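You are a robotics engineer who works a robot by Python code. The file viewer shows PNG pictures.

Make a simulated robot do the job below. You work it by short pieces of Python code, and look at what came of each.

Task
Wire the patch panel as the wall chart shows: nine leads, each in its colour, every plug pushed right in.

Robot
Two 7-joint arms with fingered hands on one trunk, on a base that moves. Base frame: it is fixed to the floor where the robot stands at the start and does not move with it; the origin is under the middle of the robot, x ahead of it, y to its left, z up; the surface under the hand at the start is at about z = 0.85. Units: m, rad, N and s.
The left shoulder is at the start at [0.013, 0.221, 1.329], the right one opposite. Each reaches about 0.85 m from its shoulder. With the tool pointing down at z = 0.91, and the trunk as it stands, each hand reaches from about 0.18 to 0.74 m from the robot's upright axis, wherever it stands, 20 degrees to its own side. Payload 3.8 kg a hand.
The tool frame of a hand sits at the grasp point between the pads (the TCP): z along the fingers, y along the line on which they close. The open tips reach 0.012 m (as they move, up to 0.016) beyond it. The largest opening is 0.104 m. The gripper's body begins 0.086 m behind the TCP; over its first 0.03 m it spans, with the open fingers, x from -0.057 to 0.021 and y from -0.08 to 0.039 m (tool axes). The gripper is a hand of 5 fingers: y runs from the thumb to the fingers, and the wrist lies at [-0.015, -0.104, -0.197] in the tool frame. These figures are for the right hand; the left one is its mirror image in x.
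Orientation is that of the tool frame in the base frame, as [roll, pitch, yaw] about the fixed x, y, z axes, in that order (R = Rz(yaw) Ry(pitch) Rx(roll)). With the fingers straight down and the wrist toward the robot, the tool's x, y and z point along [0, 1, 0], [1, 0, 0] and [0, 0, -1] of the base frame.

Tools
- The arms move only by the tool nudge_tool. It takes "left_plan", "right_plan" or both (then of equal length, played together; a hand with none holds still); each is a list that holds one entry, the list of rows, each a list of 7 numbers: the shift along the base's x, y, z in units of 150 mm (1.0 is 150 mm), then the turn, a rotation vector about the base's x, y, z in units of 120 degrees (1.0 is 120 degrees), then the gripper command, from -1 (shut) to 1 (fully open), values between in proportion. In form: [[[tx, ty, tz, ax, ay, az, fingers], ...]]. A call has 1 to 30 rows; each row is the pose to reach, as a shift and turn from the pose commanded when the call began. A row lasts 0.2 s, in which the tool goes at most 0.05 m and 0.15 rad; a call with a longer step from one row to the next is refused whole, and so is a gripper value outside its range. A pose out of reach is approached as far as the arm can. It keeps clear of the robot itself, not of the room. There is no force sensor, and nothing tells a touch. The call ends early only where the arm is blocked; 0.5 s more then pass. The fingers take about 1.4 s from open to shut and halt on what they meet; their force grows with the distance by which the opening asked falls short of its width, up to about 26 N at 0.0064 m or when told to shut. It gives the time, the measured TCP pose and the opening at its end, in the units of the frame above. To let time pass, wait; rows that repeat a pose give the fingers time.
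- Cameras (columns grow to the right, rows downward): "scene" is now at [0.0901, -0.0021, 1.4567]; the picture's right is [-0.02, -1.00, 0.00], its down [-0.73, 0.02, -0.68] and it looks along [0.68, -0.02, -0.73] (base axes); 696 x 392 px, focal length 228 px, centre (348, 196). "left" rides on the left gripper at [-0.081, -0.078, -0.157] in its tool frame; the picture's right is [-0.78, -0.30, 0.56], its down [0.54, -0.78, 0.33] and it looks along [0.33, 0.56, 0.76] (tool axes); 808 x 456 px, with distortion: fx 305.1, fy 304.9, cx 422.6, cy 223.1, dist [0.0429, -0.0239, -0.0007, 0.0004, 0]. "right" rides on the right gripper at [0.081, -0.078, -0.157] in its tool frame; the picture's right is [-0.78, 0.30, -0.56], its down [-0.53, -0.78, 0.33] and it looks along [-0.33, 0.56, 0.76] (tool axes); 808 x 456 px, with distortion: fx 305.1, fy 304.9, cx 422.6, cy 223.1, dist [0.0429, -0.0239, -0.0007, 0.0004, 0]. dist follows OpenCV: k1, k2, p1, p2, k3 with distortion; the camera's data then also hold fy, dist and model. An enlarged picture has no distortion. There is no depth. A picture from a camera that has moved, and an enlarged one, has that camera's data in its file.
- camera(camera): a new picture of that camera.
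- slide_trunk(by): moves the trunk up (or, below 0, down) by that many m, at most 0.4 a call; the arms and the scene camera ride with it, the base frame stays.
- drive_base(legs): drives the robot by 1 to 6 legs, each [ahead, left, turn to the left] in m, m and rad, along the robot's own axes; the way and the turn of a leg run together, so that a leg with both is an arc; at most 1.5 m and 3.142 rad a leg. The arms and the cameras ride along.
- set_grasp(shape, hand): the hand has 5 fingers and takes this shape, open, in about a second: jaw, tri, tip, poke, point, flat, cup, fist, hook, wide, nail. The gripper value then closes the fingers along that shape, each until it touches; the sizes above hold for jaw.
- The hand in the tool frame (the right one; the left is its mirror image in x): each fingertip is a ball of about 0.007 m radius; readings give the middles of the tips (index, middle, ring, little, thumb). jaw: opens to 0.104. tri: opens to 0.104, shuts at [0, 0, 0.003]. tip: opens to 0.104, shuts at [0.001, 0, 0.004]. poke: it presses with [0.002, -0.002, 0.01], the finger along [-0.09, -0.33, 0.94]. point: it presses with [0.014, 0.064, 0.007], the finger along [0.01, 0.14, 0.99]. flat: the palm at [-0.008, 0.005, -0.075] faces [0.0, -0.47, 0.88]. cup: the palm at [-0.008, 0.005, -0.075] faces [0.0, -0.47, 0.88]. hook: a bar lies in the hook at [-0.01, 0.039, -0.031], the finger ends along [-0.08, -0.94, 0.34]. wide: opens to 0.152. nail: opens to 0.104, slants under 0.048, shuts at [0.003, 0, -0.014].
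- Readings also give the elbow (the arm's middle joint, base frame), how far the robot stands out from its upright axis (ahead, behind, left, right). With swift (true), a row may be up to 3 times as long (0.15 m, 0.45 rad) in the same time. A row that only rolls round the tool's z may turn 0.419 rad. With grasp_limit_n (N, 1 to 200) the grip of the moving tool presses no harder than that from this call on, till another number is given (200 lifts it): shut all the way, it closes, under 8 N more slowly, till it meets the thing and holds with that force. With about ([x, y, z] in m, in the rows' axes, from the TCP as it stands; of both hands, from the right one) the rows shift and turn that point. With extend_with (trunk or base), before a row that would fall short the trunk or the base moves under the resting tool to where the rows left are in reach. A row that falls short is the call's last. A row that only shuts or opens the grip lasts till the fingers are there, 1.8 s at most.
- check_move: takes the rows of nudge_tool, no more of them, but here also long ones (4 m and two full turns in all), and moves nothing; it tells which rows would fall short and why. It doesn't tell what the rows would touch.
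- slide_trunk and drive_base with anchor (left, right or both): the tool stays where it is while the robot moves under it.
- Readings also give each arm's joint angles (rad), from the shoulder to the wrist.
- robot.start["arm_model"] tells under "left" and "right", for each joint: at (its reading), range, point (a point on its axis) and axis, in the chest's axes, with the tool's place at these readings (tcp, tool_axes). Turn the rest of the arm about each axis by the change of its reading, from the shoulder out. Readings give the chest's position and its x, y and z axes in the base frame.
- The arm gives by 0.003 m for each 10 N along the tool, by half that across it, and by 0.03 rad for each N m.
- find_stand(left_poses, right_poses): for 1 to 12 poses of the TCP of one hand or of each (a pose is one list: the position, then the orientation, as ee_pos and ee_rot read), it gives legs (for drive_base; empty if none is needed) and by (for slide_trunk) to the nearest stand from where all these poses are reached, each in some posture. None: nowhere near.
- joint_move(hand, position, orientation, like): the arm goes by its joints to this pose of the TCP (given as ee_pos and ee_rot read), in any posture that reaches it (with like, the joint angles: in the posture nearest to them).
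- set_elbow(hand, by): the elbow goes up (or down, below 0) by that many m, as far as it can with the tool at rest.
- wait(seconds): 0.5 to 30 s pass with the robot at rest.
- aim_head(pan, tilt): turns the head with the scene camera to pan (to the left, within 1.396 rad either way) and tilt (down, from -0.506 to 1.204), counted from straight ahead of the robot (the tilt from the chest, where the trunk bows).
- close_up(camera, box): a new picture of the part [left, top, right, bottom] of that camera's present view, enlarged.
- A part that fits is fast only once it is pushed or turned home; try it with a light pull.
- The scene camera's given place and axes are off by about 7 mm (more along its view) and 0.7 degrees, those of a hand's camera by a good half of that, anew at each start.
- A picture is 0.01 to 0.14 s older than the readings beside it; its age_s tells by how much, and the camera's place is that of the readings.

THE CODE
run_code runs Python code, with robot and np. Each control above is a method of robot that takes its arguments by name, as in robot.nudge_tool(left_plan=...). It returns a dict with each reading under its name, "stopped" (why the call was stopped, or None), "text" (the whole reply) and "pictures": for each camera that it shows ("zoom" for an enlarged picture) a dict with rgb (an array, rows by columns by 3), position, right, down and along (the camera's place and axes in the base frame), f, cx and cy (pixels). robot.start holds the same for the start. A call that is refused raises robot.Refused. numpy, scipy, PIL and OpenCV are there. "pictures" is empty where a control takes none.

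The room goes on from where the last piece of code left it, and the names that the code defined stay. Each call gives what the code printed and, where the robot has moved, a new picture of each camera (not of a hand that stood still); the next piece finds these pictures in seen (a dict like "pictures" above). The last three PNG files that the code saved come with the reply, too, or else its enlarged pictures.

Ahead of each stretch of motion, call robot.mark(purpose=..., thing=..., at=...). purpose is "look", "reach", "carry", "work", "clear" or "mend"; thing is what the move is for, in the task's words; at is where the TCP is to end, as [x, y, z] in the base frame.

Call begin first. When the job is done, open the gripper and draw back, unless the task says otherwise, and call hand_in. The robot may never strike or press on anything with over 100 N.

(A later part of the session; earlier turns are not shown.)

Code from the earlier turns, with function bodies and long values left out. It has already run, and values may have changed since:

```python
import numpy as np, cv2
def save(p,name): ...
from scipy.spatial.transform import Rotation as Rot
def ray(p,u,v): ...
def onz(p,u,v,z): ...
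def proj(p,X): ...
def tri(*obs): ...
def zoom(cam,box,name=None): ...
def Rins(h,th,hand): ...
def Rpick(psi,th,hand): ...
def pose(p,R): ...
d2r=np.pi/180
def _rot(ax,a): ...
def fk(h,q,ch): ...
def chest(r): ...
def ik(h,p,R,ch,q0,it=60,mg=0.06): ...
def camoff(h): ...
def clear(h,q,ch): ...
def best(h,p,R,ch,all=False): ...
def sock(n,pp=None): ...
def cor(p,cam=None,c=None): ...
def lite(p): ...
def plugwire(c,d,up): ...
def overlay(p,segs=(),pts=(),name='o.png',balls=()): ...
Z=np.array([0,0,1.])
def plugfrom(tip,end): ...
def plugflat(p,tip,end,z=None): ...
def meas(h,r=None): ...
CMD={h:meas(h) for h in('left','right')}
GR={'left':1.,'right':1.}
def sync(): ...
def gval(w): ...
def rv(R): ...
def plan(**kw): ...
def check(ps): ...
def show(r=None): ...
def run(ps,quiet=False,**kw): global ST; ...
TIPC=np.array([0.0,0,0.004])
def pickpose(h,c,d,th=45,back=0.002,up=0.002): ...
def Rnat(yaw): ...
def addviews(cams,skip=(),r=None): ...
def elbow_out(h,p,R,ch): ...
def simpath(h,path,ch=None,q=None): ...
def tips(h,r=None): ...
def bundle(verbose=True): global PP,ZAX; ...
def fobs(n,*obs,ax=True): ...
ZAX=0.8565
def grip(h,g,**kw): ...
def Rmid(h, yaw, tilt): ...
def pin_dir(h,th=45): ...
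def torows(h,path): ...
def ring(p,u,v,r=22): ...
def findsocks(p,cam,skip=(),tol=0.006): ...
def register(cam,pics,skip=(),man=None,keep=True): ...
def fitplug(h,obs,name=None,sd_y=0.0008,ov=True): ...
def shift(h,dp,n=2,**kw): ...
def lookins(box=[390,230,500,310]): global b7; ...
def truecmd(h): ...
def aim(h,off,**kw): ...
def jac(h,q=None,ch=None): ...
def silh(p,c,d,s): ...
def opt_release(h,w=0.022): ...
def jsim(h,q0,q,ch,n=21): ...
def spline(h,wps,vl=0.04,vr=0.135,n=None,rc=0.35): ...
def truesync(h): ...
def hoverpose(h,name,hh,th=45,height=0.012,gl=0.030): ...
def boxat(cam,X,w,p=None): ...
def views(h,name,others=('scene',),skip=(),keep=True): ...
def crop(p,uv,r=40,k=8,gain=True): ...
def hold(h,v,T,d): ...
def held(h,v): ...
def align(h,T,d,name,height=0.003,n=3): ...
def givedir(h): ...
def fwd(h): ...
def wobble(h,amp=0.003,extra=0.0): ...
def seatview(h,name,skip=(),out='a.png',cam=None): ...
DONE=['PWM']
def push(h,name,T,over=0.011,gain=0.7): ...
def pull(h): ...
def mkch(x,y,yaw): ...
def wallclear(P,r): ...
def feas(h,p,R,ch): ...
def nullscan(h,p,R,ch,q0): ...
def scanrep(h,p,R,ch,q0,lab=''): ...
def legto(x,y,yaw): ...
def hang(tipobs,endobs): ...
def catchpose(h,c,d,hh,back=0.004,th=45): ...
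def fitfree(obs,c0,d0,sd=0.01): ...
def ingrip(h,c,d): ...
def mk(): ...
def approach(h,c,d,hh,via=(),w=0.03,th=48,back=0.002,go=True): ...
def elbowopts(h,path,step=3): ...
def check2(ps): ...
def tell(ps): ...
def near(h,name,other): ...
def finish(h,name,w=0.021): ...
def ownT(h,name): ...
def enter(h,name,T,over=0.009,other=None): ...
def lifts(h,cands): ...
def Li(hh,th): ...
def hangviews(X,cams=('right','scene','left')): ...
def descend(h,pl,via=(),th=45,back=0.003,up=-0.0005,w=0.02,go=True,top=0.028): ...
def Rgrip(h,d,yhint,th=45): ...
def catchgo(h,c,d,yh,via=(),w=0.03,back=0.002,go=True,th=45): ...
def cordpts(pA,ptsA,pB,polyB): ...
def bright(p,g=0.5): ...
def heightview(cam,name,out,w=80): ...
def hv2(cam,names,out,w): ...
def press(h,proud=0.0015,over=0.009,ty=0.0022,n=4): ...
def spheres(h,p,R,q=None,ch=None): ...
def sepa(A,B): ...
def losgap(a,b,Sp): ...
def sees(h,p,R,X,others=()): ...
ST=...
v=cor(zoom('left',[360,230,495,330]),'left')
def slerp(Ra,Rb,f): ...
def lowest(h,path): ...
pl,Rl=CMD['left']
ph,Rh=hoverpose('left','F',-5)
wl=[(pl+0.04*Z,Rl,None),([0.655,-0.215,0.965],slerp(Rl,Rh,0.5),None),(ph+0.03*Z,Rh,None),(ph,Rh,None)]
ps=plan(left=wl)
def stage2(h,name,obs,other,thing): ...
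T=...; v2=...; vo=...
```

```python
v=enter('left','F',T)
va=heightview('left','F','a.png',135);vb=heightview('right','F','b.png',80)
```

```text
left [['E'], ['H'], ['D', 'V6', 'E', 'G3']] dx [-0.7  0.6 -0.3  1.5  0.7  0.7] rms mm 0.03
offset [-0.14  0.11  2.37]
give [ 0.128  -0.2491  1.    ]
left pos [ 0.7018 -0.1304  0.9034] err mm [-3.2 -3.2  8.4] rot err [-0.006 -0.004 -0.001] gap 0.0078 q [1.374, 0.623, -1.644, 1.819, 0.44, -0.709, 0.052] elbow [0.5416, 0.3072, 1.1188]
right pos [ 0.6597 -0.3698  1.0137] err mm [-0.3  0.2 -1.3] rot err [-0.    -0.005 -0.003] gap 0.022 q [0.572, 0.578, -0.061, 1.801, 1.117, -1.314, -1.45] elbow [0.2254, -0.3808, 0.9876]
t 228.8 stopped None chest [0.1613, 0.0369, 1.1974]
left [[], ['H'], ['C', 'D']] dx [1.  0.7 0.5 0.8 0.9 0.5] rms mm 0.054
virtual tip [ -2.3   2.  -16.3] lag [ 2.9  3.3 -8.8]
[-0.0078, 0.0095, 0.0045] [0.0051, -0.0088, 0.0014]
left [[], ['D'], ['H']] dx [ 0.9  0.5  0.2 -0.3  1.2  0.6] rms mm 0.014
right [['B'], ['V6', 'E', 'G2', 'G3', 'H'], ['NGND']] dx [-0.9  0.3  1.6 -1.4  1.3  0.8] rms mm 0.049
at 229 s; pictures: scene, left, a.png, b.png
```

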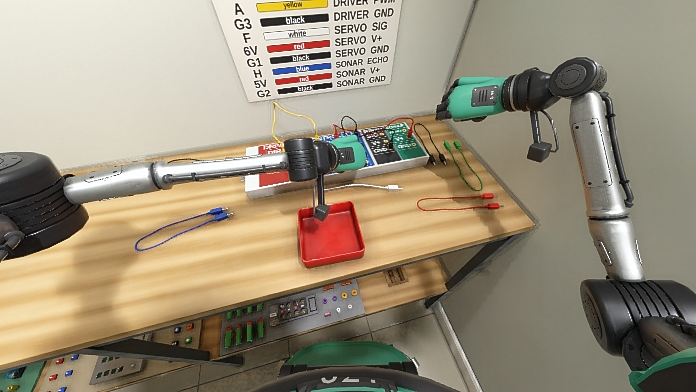

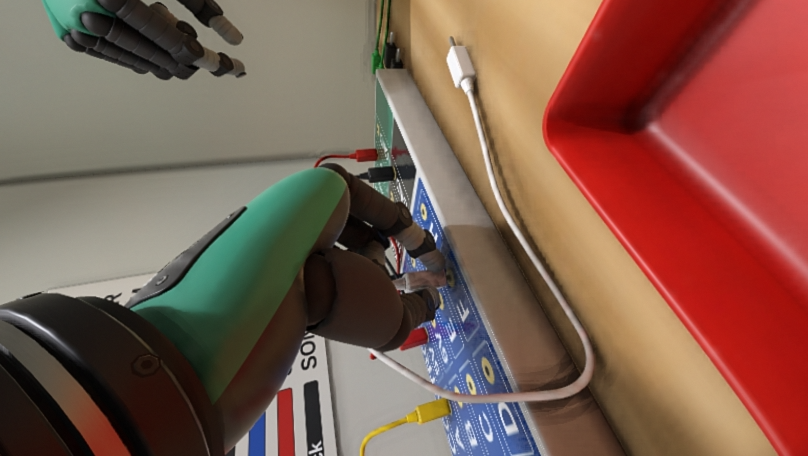

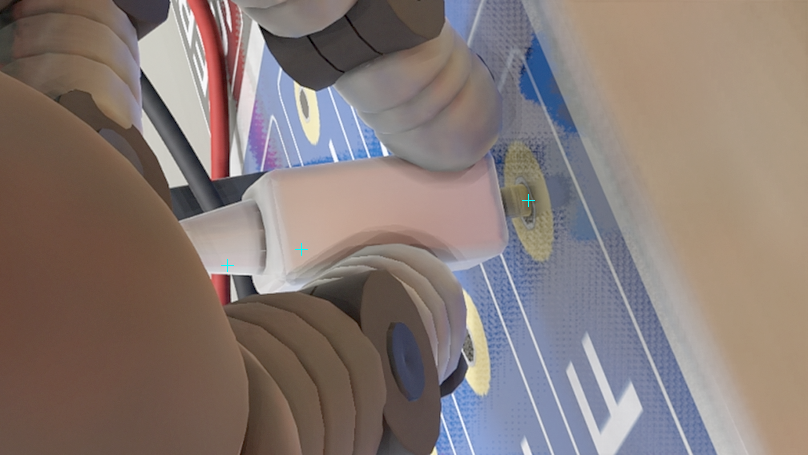

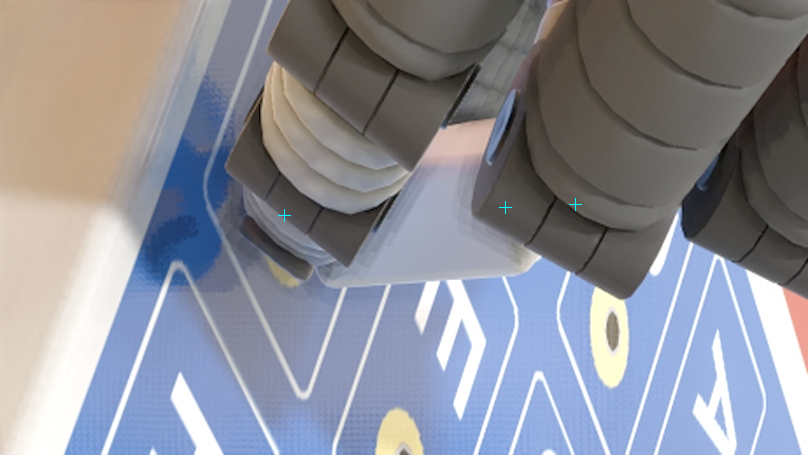

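```python
R_=CMD['left'][1]
pg=sock('F')+np.array([0.0008,0,0.0245])-R_@TIPC
robot.mark(purpose='mend',thing='white plug in F, not yet fully home',at=list(map(float,pg)))
aim('left',[0.0005,0,0.001],n=2)
grip('left',gval(0.024),quiet=True);truesync('left')
run(plan(left=[(pg,None,None)],n=2))
va=heightview('left','F','a.png',135);vb=heightview('right','F','b.png',80)
overlay(bright(va,.7),plugwire(sock('F')+0.0175*Z,-Z,R_[:,1]),balls=[(t,.007) for t in tips('left')],name='a.png')
ingrip('left',sock('F')+0.0175*Z,-Z)
```

```text
left pos [ 0.7002 -0.1307  0.902 ] err mm [-2.4 -0.2 -2.8] rot err [0.007 0.009 0.002] gap 0.0061 q [1.381, 0.614, -1.648, 1.82, 0.464, -0.726, 0.045] elbow [0.5422, 0.3051, 1.1209]
right pos [ 0.6595 -0.3708  1.0137] err mm [-0.5 -0.8 -1.3] rot err [ 0.002 -0.002 -0.002] gap 0.022 q [0.574, 0.578, -0.061, 1.801, 1.117, -1.316, -1.45] elbow [0.2254, -0.3808, 0.9876]
t 229.9 stopped None chest [0.1646, 0.0374, 1.198]
left pos [ 0.7081 -0.1316  0.9126] err mm [-0.2  0.4 -0.6] rot err [0.005 0.005 0.002] gap 0.0256 q [1.403, 0.611, -1.642, 1.808, 0.501, -0.724, 0.024] elbow [0.5435, 0.3028, 1.1266]
right pos [ 0.6604 -0.3699  1.0138] err mm [ 0.4  0.1 -1.2] rot err [ 0.002 -0.002 -0.002] gap 0.022 q [0.574, 0.578, -0.061, 1.801, 1.117, -1.316, -1.45] elbow [0.2254, -0.3808, 0.9876]
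t 232.1 stopped None chest [0.1644, 0.0365, 1.1966]
left [['E'], ['D', 'E', 'G3'], ['H']] dx [ 1.   0.2 -1.8  0.  -0.  -1.5] rms mm 0.023
right [[], ['V6', 'E', 'G2', 'G3', 'H'], ['NGND']] dx [-0.4  0.3  0.8 -1.1  0.5 -0.2] rms mm 0.094
plug centre from pinch: ahead -0.1, to index 0.4, below 6.6 mm
at 232 s; pictures: scene, left, b.png, a.png
```

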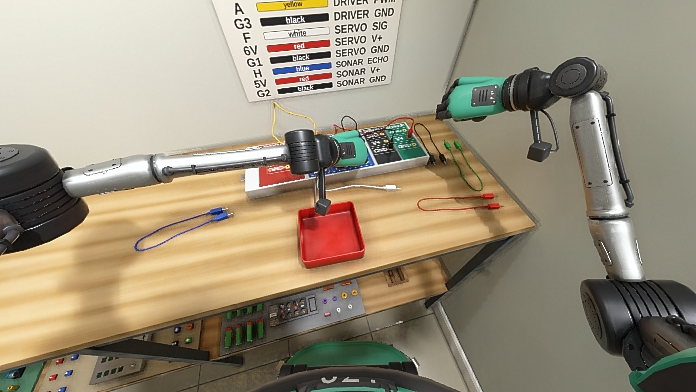

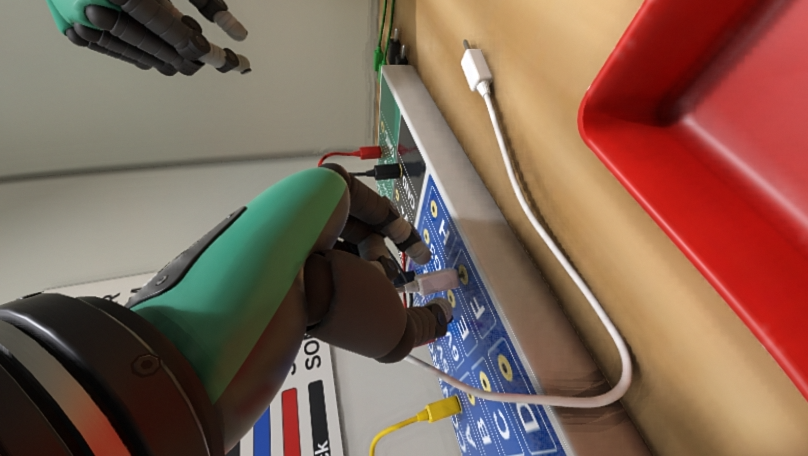

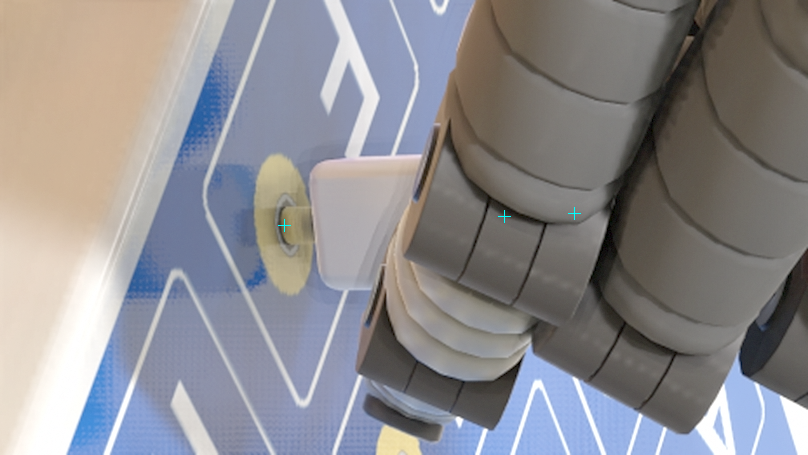

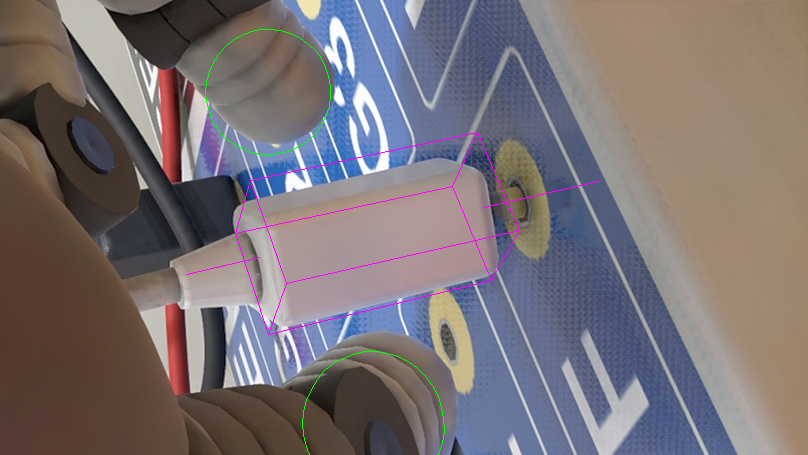

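```python
truesync('left');R2=Li(-35,45)
cg=sock('F')+np.array([0.0008,0.0006,0.0255]);pg=cg-R2@TIPC
ps=plan(left=[(pg,R2,None)])
if tell(ps):
    run(ps,quiet=True)
    grip('left',-1,grasp_limit_n=15,quiet=True);truesync('left');print(ST['left_fingertips'][0],ST['left_fingertips'][4])
    va=heightview('left','F','a.png',135);vb=heightview('right','F','b.png',80)
    overlay(bright(va,.7),plugwire(sock('F')+0.0185*Z,-Z,R2[:,1]),balls=[(t,.007) for t in tips('left')],name='a.png')
    ingrip('left',sock('F')+0.0185*Z,-Z);print(givedir('left'))
```

```text
every row is in reach
left 5 rows | sim err 0.000 clear 0.081 at 0 [0.5445 0.3085 1.1305] end q [ 1.61  0.68 -1.87  1.65  1.9  -0.3  -1.49] elbow [0.5478 0.3188 1.1709]
[-0.002, 0.0093, 0.004] [0.0002, -0.0123, 0.0024]
left [['ECHO'], ['C', 'E', 'H'], []] dx [-0.8  0.6  1.2 -0.1  1.6  0.2] rms mm 0.013
right [['B'], ['B', 'V6', 'E', 'G2', 'G3', 'H'], ['NGND']] dx [-0.5  0.3  1.  -1.1  0.6 -0.2] rms mm 0.038
plug centre from pinch: ahead 2.1, to index 1.4, below 7.4 mm
[ 0.2229 -0.2862  1.    ]
at 236 s; pictures: scene, left, b.png, a.png
```

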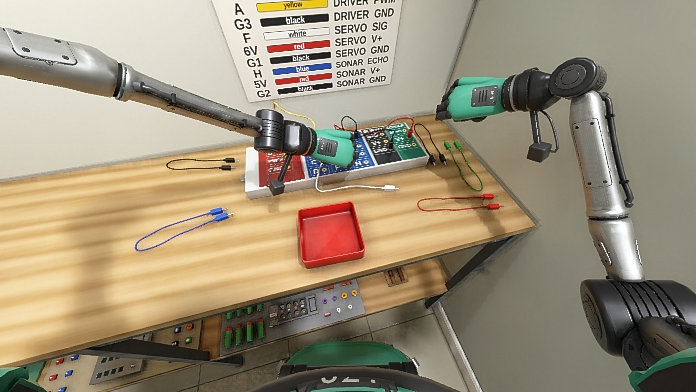

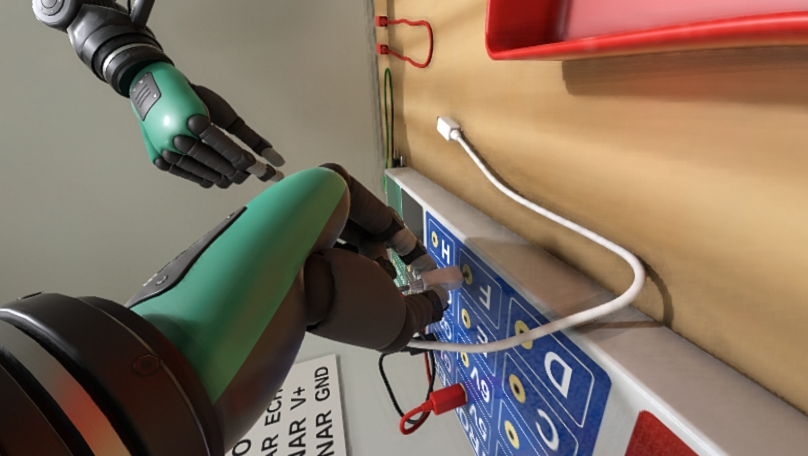

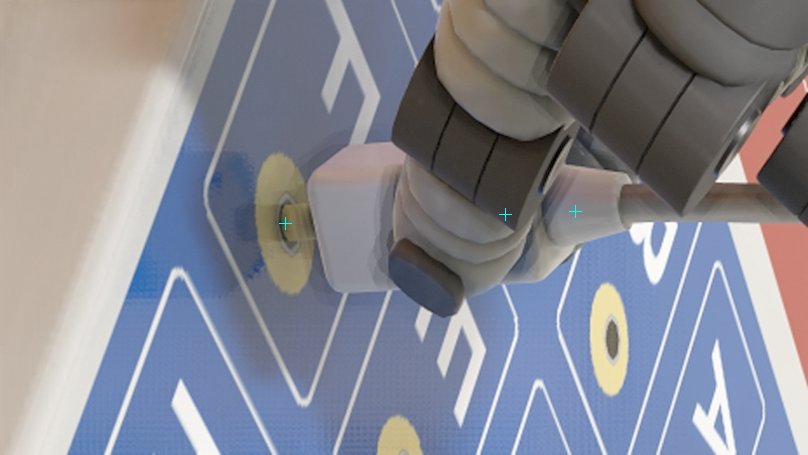

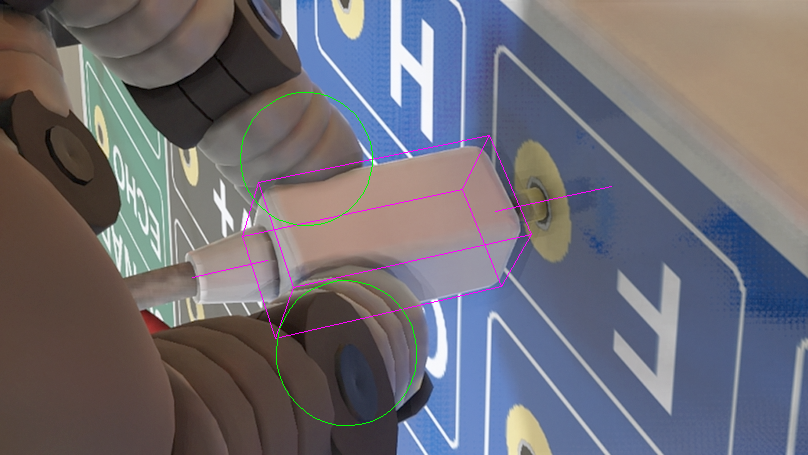

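```python
def heading(h): 
    z=CMD[h][1][:,2].copy();z[2]=0;return z/np.linalg.norm(z)
def press(h,proud=0.0015,over=0.008,ty=0.0015,fw=0.0015,n=4):
    p0,R_=CMD[h];end=p0-(proud+0.002)*Z-over*givedir(h)-ty*R_[:,1]+fw*heading(h)
    return run({h:[(p0+(end-p0)*f,R_,-1) for f in np.linspace(1/n,1,n)]})
robot.mark(purpose='work',thing='white plug into F',at=list(map(float,CMD['left'][0]-0.006*Z)))
press('left',proud=0.005,n=5)
print(ST['left_fingertips'][0],ST['left_fingertips'][4])
va=heightview('left','F','a.png',135);vb=heightview('right','F','b.png',80)
```

```text
left pos [ 0.7049 -0.1305  0.9054] err mm [-3.8 -3.1  5.7] rot err [-0.008 -0.004  0.   ] gap 0.0094 q [2.007, 0.426, -2.463, 1.639, 1.002, 0.209, -0.229] elbow [0.5513, 0.2602, 1.2678]
right pos [ 0.6587 -0.3711  1.0142] err mm [-1.3 -1.1 -0.8] rot err [-0.001 -0.003 -0.   ] gap 0.022 q [0.571, 0.578, -0.061, 1.799, 1.117, -1.314, -1.452] elbow [0.2212, -0.3776, 0.9909]
t 237.1 stopped None chest [0.1623, 0.0377, 1.1984]
[-0.002, 0.0093, 0.004] [0.0021, -0.0122, 0.0023]
left [['ECHO'], ['C', 'E', 'H'], []] dx [-0.4  1.4 -0.2  0.5  1.7  0.6] rms mm 0.016
right [['B'], ['B', 'V6', 'E', 'G2', 'G3', 'H'], ['NGND']] dx [-1.5  0.2  1.1 -1.7 -0.9  0.4] rms mm 0.037
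at 237 s; pictures: scene, left, a.png, b.png
```

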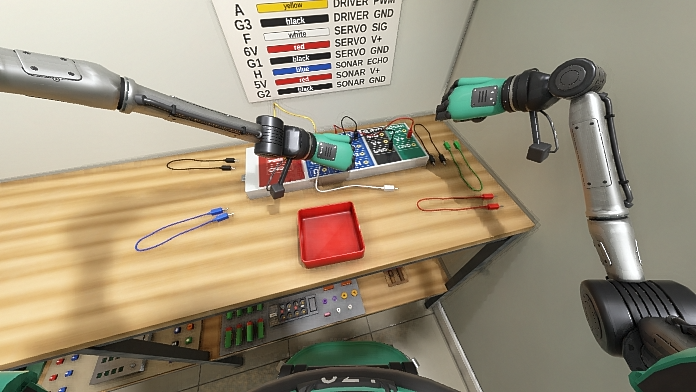

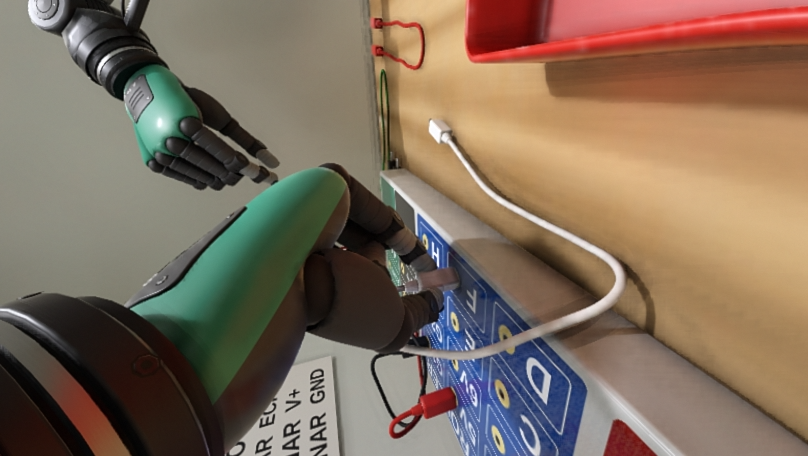

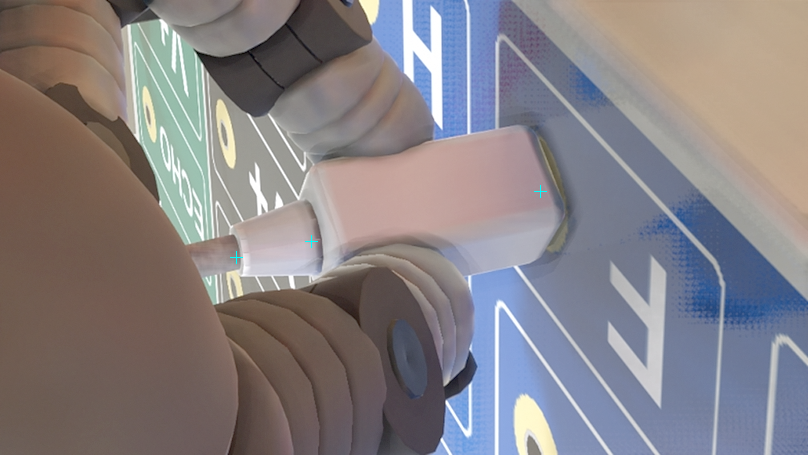

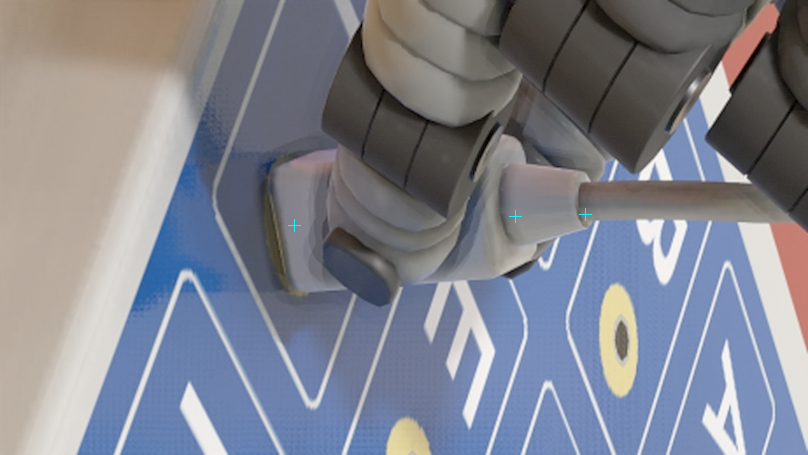

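```python
def finish(h,name,w=0.022):
    pull(h);heightview(h,name,'c.png',135);DONE.append(name)
    robot.mark(purpose='clear',thing='plug in '+name,at=list(map(float,CMD[h][0]-0.08*CMD[h][1][:,2])))
    grip(h,gval(w),quiet=True,grasp_limit_n=14);truesync(h)
def look(cam,X,w,out):
    full=robot.camera(camera=cam)['pictures'][cam]
    ps_=[zoom(cam,boxat(cam,np.array(X),w,full)),zoom(cam,boxat(cam,sock('E'),330 if cam!='scene' else 200,full)),zoom(cam,boxat(cam,sock('NV'),300 if cam!='scene' else 150,full))]
    v=register(cam,ps_,skip=DONE,keep=False)[0];save(v,out);return v
finish('left','F')
Xw=[0.62,-0.24,ZAX]
Rz=look('right',Xw,160,'a.png');S=look('scene',Xw,116,'b.png')
```

```text
left pos [ 0.7066 -0.1306  0.9098] err mm [ 2.  -0.1 -1.4] rot err [0.    0.003 0.003] gap 0.0085 q [2.03, 0.415, -2.473, 1.649, 1.002, 0.202, -0.202] elbow [0.5482, 0.2571, 1.2711]
right pos [ 0.6609 -0.3705  1.0136] err mm [ 0.9 -0.5 -1.4] rot err [-0.    -0.002  0.001] gap 0.022 q [0.572, 0.578, -0.061, 1.799, 1.117, -1.314, -1.452] elbow [0.222, -0.3774, 0.9925]
t 238.2 stopped None chest [0.1639, 0.0384, 1.1974]
left [['ECHO'], ['C', 'E', 'H'], []] dx [ 0.4  0.2  0.2  0.6 -0.5 -0. ] rms mm 0.019
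right [[], ['B', 'V6', 'E', 'G2', 'G3', 'H'], ['NGND']] dx [-0.4  0.8  1.2 -1.6  0.6  0.2] rms mm 0.025
scene [['H'], ['D', 'G2', 'G3', 'H', 'NGND'], ['G2', 'G3', 'H', 'SIG', 'ECHO', 'NGND']] dx [-0.   0.3 -0.6  0.7 -0.   0.3] rms mm 0.028
at 240 s; pictures: scene, left, c.png, a.png, b.png
```

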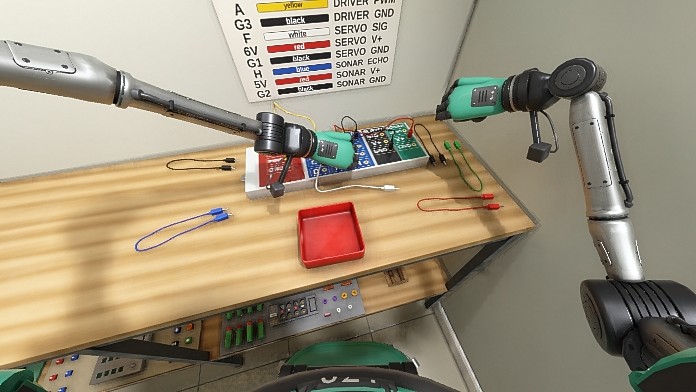

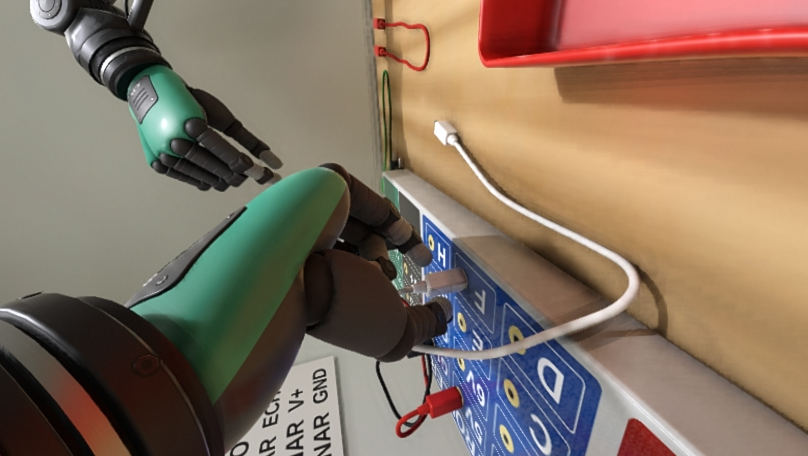

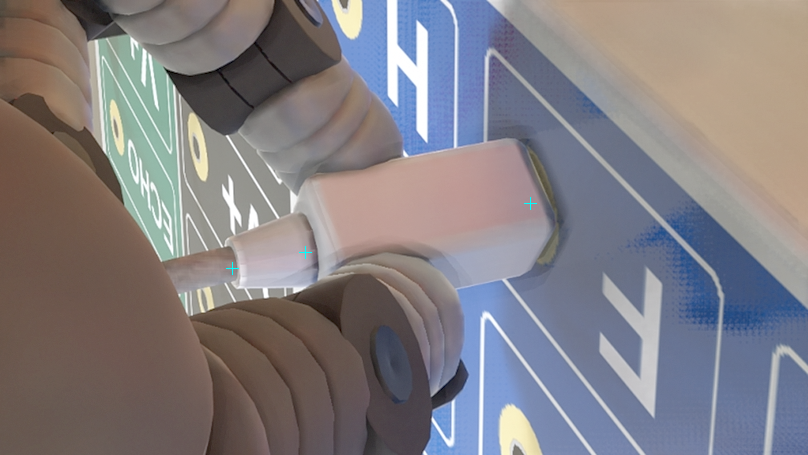

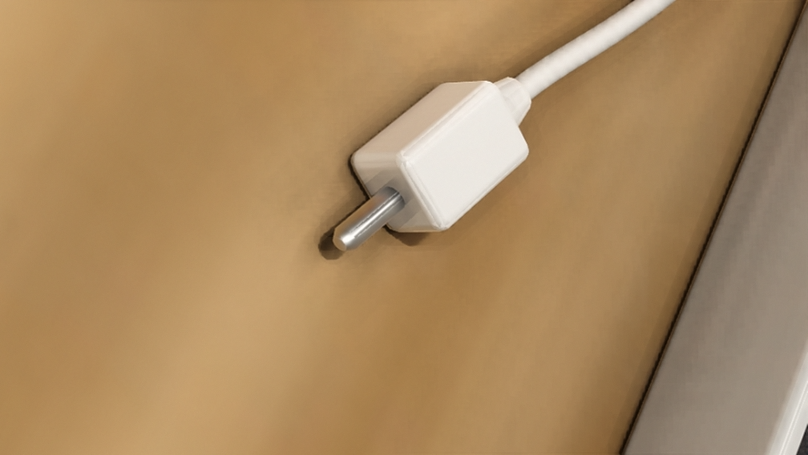

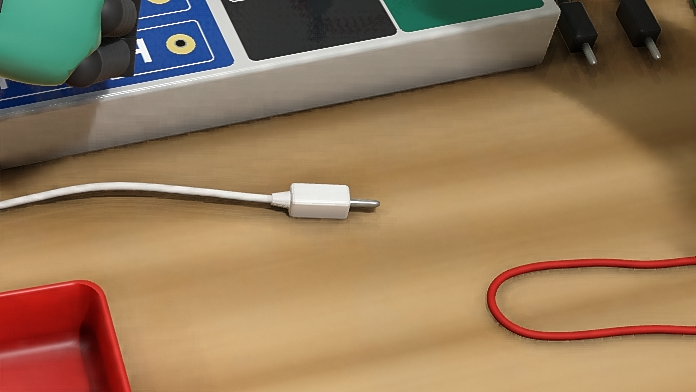

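```python
WB=plugflat(Rz,(340,243),(523,87));plugflat(S,(380,204),(272,200));print(tri((Rz,340,243),(S,380,204)))
print('panel foot',onz(S,100,150,0.85),onz(S,300,113,0.85),onz(S,540,66,0.85),'top edge',onz(S,100,90,0.8858),onz(S,540,12,0.8858))
print('tray corner',onz(S,100,285,0.885))
ch=chest(ST);ql=np.array(ST['left_joint angles'])
for psi in(-112,-105,-98):
    d_=np.array([np.cos(psi*d2r),np.sin(psi*d2r),0]);pp,Rp=pickpose('left',WB[0],d_,back=0.004,up=-0.0005)
    print(psi,[(pp+Rp@np.array(x)).round(3).tolist() for x in[(0.045,0.025,-0.06),(0.028,0.032,-0.048),(0.058,0.0,-0.085),(0.05,0.02,-0.09)]])
```

```text
centre [ 0.6231 -0.2247  0.8564] heading -111.2 len 0.0494
centre [ 0.6225 -0.2252  0.8564] heading -110.9 len 0.0475
(array([ 0.6132, -0.2504,  0.8561]), [0.0001, 0.0001])
panel foot [ 0.6873 -0.1451  0.85  ] [ 0.6802 -0.2426  0.85  ] [ 0.6727 -0.3665  0.85  ] top edge [ 0.6907 -0.1457  0.8858] [ 0.6748 -0.3569  0.8858]
tray corner [ 0.5893 -0.1111  0.885 ]
-112 [[0.677, -0.159, 0.869], [0.676, -0.181, 0.873], [0.664, -0.125, 0.878], [0.681, -0.134, 0.887]]
-105 [[0.668, -0.153, 0.869], [0.67, -0.175, 0.873], [0.651, -0.12, 0.878], [0.67, -0.128, 0.887]]
-98 [[0.659, -0.148, 0.869], [0.663, -0.169, 0.873], [0.638, -0.118, 0.878], [0.658, -0.123, 0.887]]
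at 240 s; pictures: none, as the robot has not moved
```

```python
def pickpose(h,c,d,th=45,back=0.002,up=0.002,roll=3):
    R=Rpick(np.arctan2(d[1],d[0]),th*d2r,h)
    Rr=[Rot.from_rotvec(s*roll*d2r*d).as_matrix()@R for s in(1,-1)];R=max(Rr,key=lambda r:r[2,1])
    return c-back*d+up*Z-R@TIPC,R
def dirv(deg): return np.array([np.cos(deg*d2r),np.sin(deg*d2r),0])
pl,Rl=CMD['left'];pp,Rp=pickpose('left',WB[0],dirv(-103),back=0.004,up=-0.0005)
wl=[(pl-0.06*Rl[:,2],None,None),([0.625,-0.17,0.975],slerp(Rl,Rp,0.6),None),(pp+0.04*Z,Rp,gval(0.02))]
ps=plan(left=wl);tell(ps);print(lowest('left',ps['left']))
for x in simpath('left',ps['left']+[(pp,Rp,0)])[::3]: print(x[0].round(2),x[3])
```

```text
every row is in reach
left 20 rows | sim err 0.000 clear 0.072 at 19 [0.4817 0.2743 0.9981] end q [ 0.84  0.43 -1.15  1.78  0.3  -0.83  1.64] elbow [0.4817 0.2743 0.9981]
[0.028, 0.051, 0.094, 0.095, 0.096, 0.097, 0.091, 0.093, 0.079, 0.081, 0.083, 0.085, 0.095, 0.085, 0.075, 0.065, 0.063, 0.049, 0.034, 0.027]
[ 2.08  0.46 -2.47  1.73  1.01  0.17 -0.21] [0.544  0.2715 1.2814]
[ 2.07  0.63 -2.32  1.9   1.12  0.01 -0.17] [0.5374 0.3164 1.273 ]
[ 1.69  0.76 -1.86  1.92  1.   -0.27  0.1 ] [0.5396 0.3438 1.1901]
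[ 1.42  0.75 -1.57  1.95  0.78 -0.46  0.54] [0.5347 0.3418 1.1379]
[ 1.23  0.69 -1.39  1.96  0.6  -0.63  0.95] [0.5273 0.3283 1.0955]
[ 1.03  0.58 -1.27  1.89  0.44 -0.73  1.29] [0.5106 0.3059 1.0466]
[ 0.86  0.46 -1.17  1.8   0.31 -0.81  1.6 ] [0.4863 0.2792 1.0043]
at 240 s; pictures: scene
```

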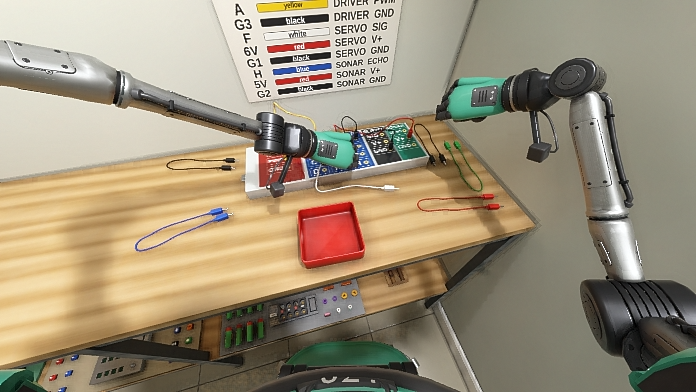

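```python
robot.mark(purpose='reach',thing='second plug of the white lead',at=list(map(float,pp)))
run(ps)
Lz=look('left',WB[0],135,'a.png');overlay(Lz,plugwire(*WB,Z),name='a.png')
```

```text
left pos [ 0.6252 -0.2166  0.8997] err mm [0.7 1.5 1. ] rot err [-0.008  0.006 -0.002] gap 0.0177 q [0.852, 0.447, -1.162, 1.782, 0.314, -0.813, 1.656] elbow [0.4835, 0.2773, 1.0018]
right pos [ 0.6589 -0.3698  1.0133] err mm [-1.1  0.2 -1.7] rot err [-0.    -0.002 -0.001] gap 0.022 q [0.572, 0.578, -0.061, 1.801, 1.117, -1.314, -1.45] elbow [0.222, -0.3774, 0.9925]
t 244.1 stopped None chest [0.1634, 0.0379, 1.1967]
left [[], ['C', 'D', 'V6', 'G2', 'SIG', 'SV'], ['SIG', 'SV', 'ECHO', 'NGND']] dx [ 0.1  0.1 -0.2  1.  -2.2  2.4] rms mm 0.036
at 244 s; pictures: scene, left, a.png
```

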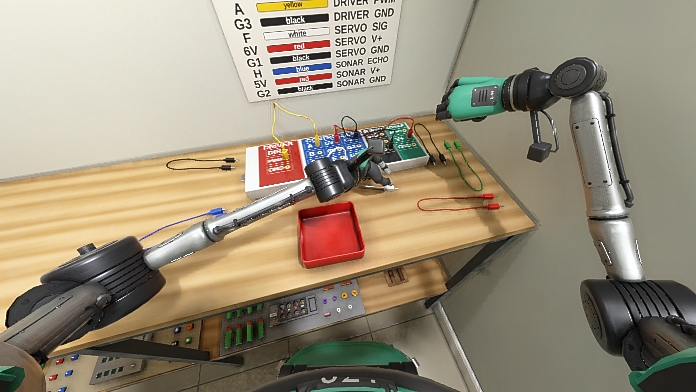

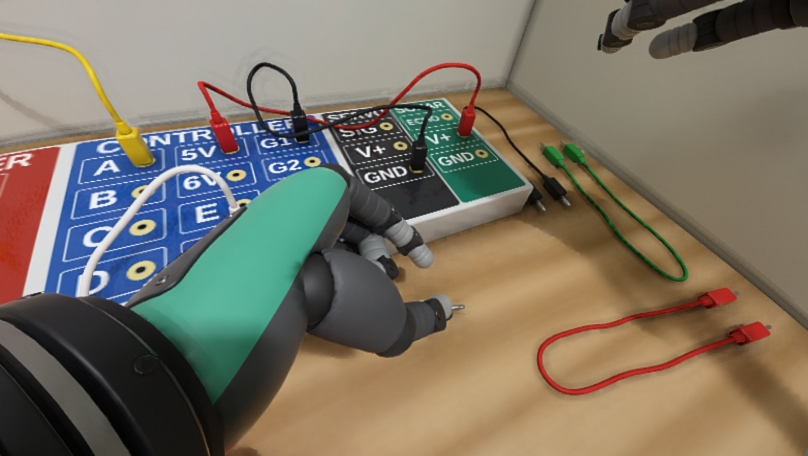

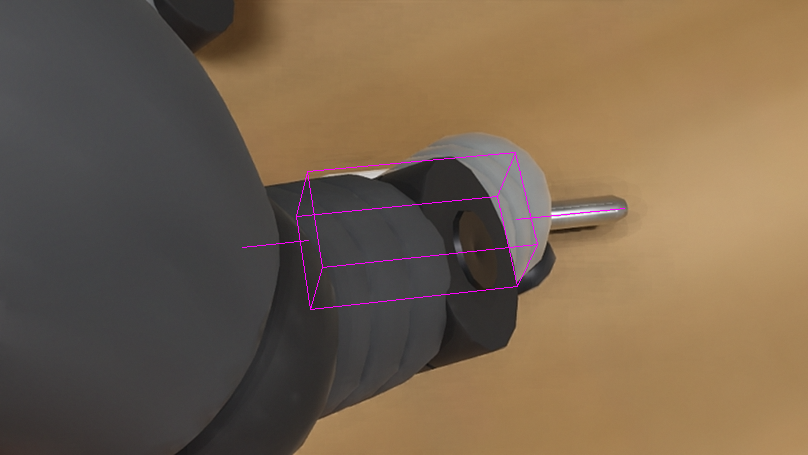

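```python
def godown(h,pp,Rp,w=0.022):
    truesync(h);g=gval(w);z0=CMD[h][0][2]-pp[2]
    path=[(pp+dz*Z,Rp,g) for dz in list(np.arange(z0-0.01,0.008,-0.013))+[0.005,0.0]]
    return run({h:path})
godown('left',pp,Rp);print(tips('left'))
v=cor(zoom('left',[360,230,495,330]),'left');overlay(v,plugwire(*WB,Z),balls=[(t,.007) for t in tips('left')],name='a.png')
a_,b_,c_,_=ingrip('left',*WB)
if abs(b_)<0.0035:
    run({'left':[(CMD['left'][0],CMD['left'][1],-1)]*2},grasp_limit_n=14)
    v=cor(zoom('left',[360,230,495,330]),'left');overlay(v,balls=[(t,.007) for t in tips('left')],name='b.png');print(ST['left_fingertips'][0],ST['left_fingertips'][4],tips('left'))
Rz=look('right',sock('SIG')+0.02*Z,200,'c.png')
```

```text
left pos [ 0.6252 -0.2175  0.8613] err mm [0.7 0.6 2.6] rot err [-0.01   0.007 -0.006] gap 0.0192 q [0.806, 0.431, -1.19, 1.705, 0.246, -0.726, 1.679] elbow [0.4736, 0.2776, 0.9916]
right pos [ 0.6594 -0.3704  1.0145] err mm [-0.6 -0.4 -0.5] rot err [-0.    -0.004 -0.001] gap 0.022 q [0.574, 0.578, -0.061, 1.801, 1.117, -1.316, -1.45] elbow [0.2221, -0.3762, 0.9886]
t 245.3 stopped None chest [0.162, 0.0387, 1.1961]
(array([ 0.6415, -0.2244,  0.8594]), array([ 0.6064, -0.2168,  0.8599]))
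plug centre from pinch: ahead 3.2, to index 0.0, below 4.1 mm
left pos [ 0.6238 -0.2188  0.8615] err mm [-0.7 -0.7  2.8] rot err [-0.01   0.007 -0.006] gap 0.0009 q [0.803, 0.429, -1.19, 1.705, 0.241, -0.726, 1.681] elbow [0.4762, 0.2762, 0.9907]
right pos [ 0.6595 -0.3708  1.0143] err mm [-0.5 -0.8 -0.7] rot err [-0.    -0.004 -0.001] gap 0.022 q [0.574, 0.578, -0.061, 1.801, 1.117, -1.316, -1.45] elbow [0.2221, -0.3762, 0.9886]
t 247.0 stopped None chest [0.1622, 0.0383, 1.1961]
[-0.0012, 0.0083, 0.0046] [-0.0031, -0.013, 0.0041] (array([ 0.631 , -0.2248,  0.8595]), array([ 0.61  , -0.2208,  0.8602]))
right [['SV', 'NGND'], ['B', 'C', 'V6', 'E', 'G2', 'G3', 'H'], ['NGND']] dx [-0.3  0.9  1.3 -1.4  0.4  0.3] rms mm 0.051
at 247 s; pictures: scene, left, a.png, b.png, c.png
```

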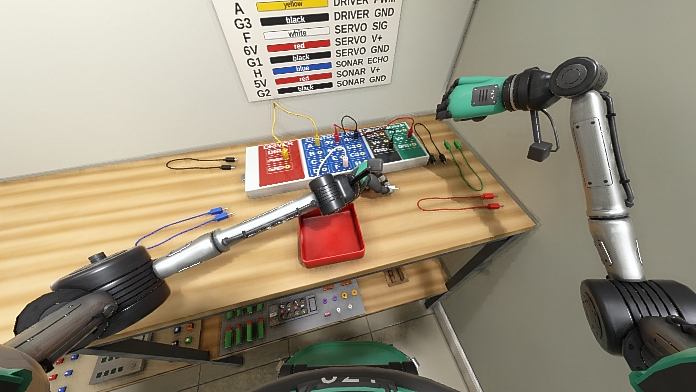

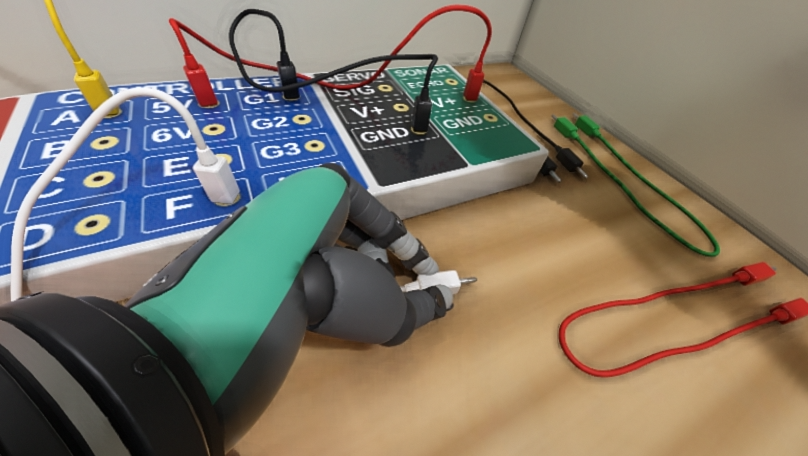

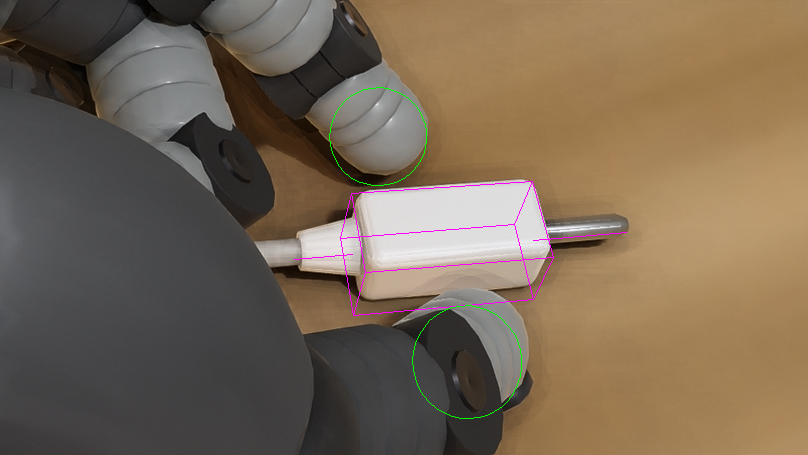

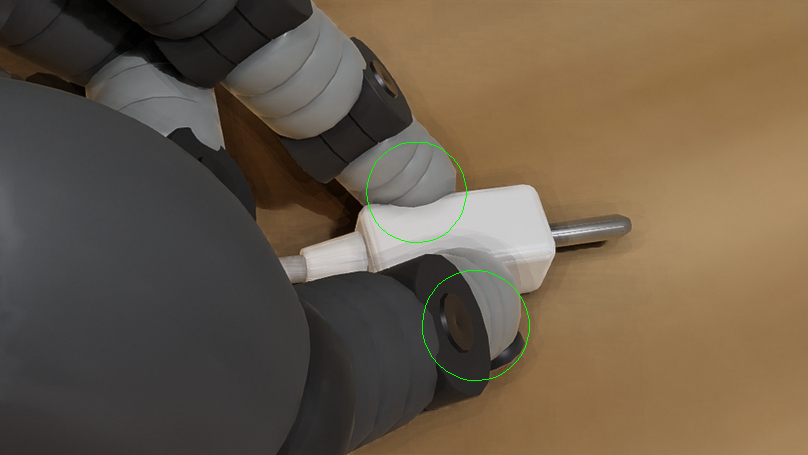

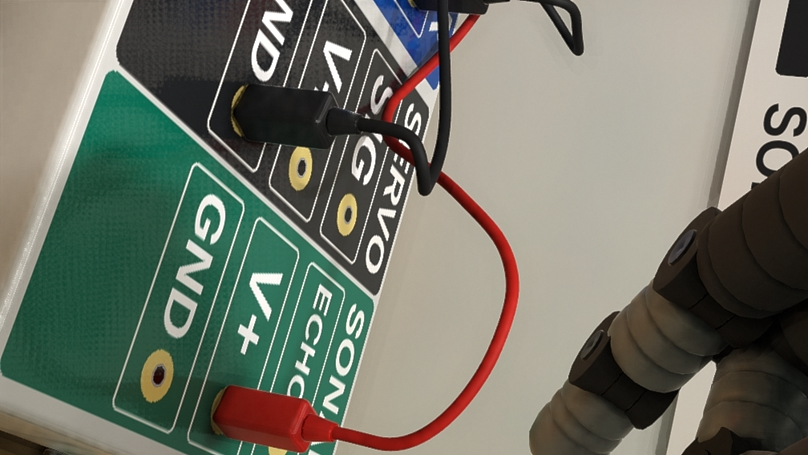

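```python
Rz2=look('right',WB[0],90,'a.png');overlay(Rz2,plugwire(*WB,Z),balls=[(t,.007) for t in tips('left')],name='a.png')
Lz=look('left',sock('SIG')+0.025*Z,200,'b.png')
```

```text
right [[], ['B', 'C', 'V6', 'E', 'G2', 'G3', 'H'], ['SV', 'NGND']] dx [-0.3  1.   1.3 -1.3  0.5  0.3] rms mm 0.055
left [['SIG', 'SV', 'ECHO'], ['B', 'C', 'D', 'V6', 'G2', 'G3'], ['SIG', 'SV', 'ECHO', 'NGND']] dx [ 0.7  2.   0.6  0.3  1.1 -1. ] rms mm 0.024
at 247 s; pictures: a.png, b.png
```

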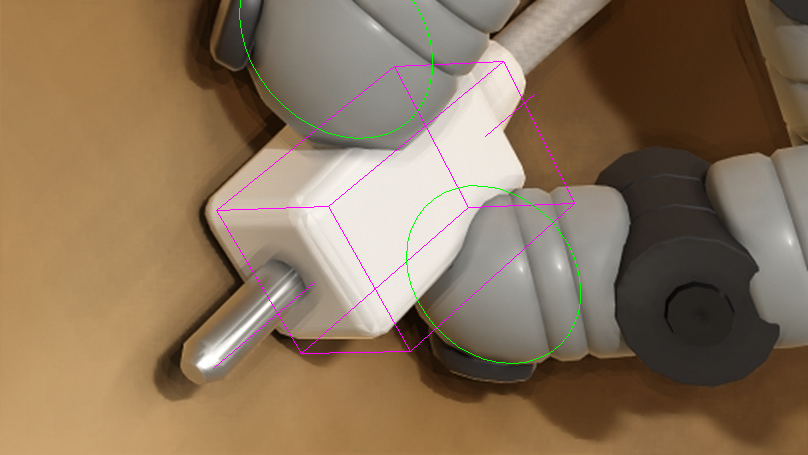

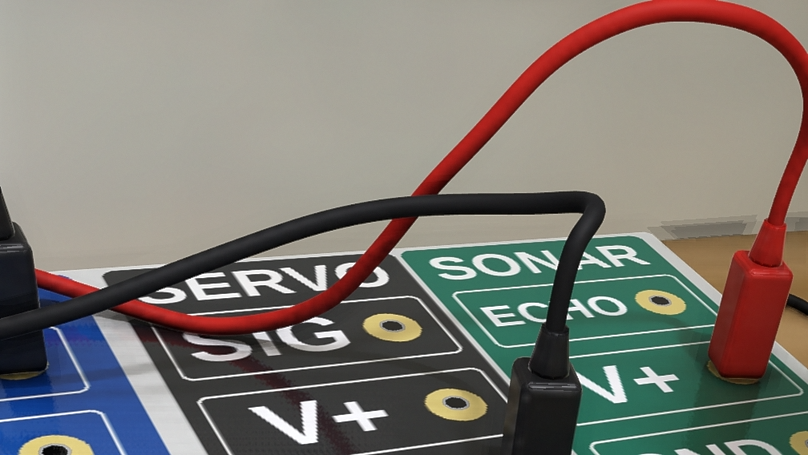

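```python
robot.mark(purpose='mend',thing='grip on the second white plug is too high',at=list(map(float,CMD['left'][0]-0.002*Z)))
grip('left',gval(0.018),quiet=True);truesync('left')
print(CMD['left'][0],meas('left')[0])
run({'left':[(CMD['left'][0]-dz*Z,CMD['left'][1],GR['left']) for dz in(0.0015,0.003)]});print(tips('left'))
Rz2=look('right',WB[0],90,'a.png');overlay(Rz2,plugwire(*WB,Z),balls=[(t,.007) for t in tips('left')],name='a.png')
```

```text
[ 0.6252 -0.2186  0.8574] [ 0.6235 -0.2198  0.8602]
left pos [ 0.6246 -0.219   0.8606] err mm [-0.6 -0.4  6.2] rot err [-0.013  0.003 -0.004] gap 0.0204 q [0.799, 0.428, -1.189, 1.703, 0.236, -0.723, 1.682] elbow [0.4755, 0.2741, 0.9905]
right pos [ 0.6598 -0.3708  1.0141] err mm [-0.2 -0.8 -0.9] rot err [-0.    -0.004 -0.001] gap 0.022 q [0.574, 0.578, -0.061, 1.801, 1.117, -1.316, -1.45] elbow [0.2221, -0.3762, 0.9886]
t 249.5 stopped None chest [0.1625, 0.0383, 1.1961]
(array([ 0.6397, -0.2255,  0.8585]), array([ 0.6093, -0.2181,  0.8601]))
right [[], ['B', 'C', 'V6', 'E', 'G2', 'G3', 'H'], ['NGND']] dx [-0.3  1.   1.2 -1.3  0.5  0.4] rms mm 0.059
at 249 s; pictures: scene, left, a.png
```

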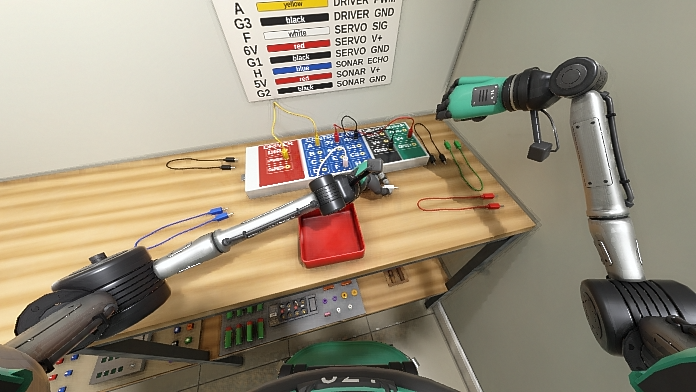

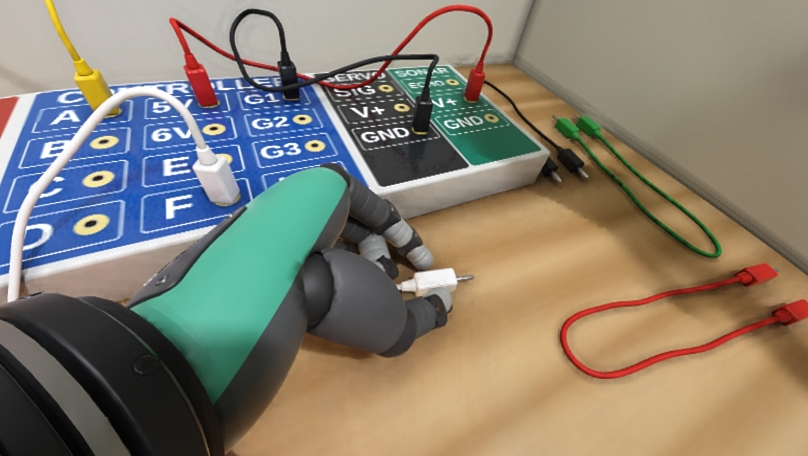

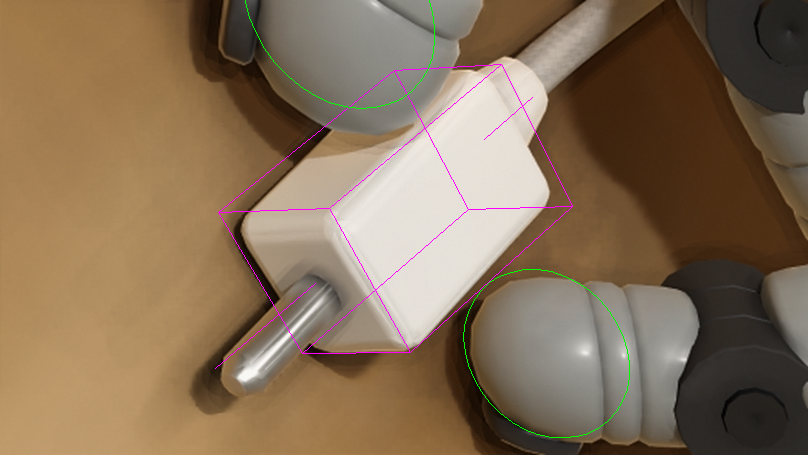

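```python
def pickpose(h,c,d,th=45,back=0.002,up=0.002):
    R=Rpick(np.arctan2(d[1],d[0]),th*d2r,h);return c-back*d+up*Z-R@TIPC,R
pp,Rp=pickpose('left',WB[0]+np.array([0.001,0,0]),dirv(-104),back=0.004,up=-0.0005)
run({'left':[(pp+0.001*Z,slerp(CMD['left'][1],Rp,.5),GR['left']),(pp,Rp,GR['left'])]},quiet=True);print(tips('left'))
run({'left':[(pp,Rp,-1)]*2},grasp_limit_n=14);print(tips('left'),ST['left_fingertips'][0],ST['left_fingertips'][4])
Rz2=look('right',WB[0],90,'a.png')
Rz=look('right',sock('SIG')+0.02*Z,200,'c.png');Lz=look('left',sock('SIG')+0.025*Z,200,'b.png')
```

```text
(array([ 0.6369, -0.2266,  0.859 ]), array([ 0.6052, -0.2167,  0.8606]))
left pos [ 0.6236 -0.2178  0.8619] err mm [-2.2  0.3  3.1] rot err [-0.007  0.009 -0.006] gap 0.0018 q [0.84, 0.433, -1.201, 1.691, 0.358, -0.733, 1.637] elbow [0.4803, 0.2717, 0.9951]
right pos [ 0.6596 -0.3709  1.0142] err mm [-0.4 -0.9 -0.8] rot err [-0.    -0.004 -0.001] gap 0.022 q [0.574, 0.578, -0.061, 1.801, 1.117, -1.316, -1.45] elbow [0.2221, -0.3762, 0.9886]
t 252.0 stopped None chest [0.1623, 0.0382, 1.196]
(array([ 0.6306, -0.2268,  0.861 ]), array([ 0.6105, -0.2177,  0.86  ])) [-0.0043, 0.009, 0.0056] [-0.0008, -0.0127, 0.0036]
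right [[], ['B', 'C', 'V6', 'E', 'G2', 'G3', 'H'], ['NGND']] dx [-0.3  1.   1.2 -1.2  0.5  0.5] rms mm 0.052
right [['SV', 'NGND'], ['B', 'C', 'V6', 'E', 'G2', 'G3', 'H'], ['NGND']] dx [-0.3  0.9  1.2 -1.4  0.5  0.4] rms mm 0.05
left [['SIG', 'SV', 'ECHO'], ['B', 'C', 'D', 'V6', 'G2', 'G3'], ['SIG', 'SV', 'ECHO', 'NGND']] dx [ 0.6  0.4 -0.4  0.6 -0.4 -1.5] rms mm 0.023
at 255 s; pictures: scene, left, a.png, c.png, b.png
```

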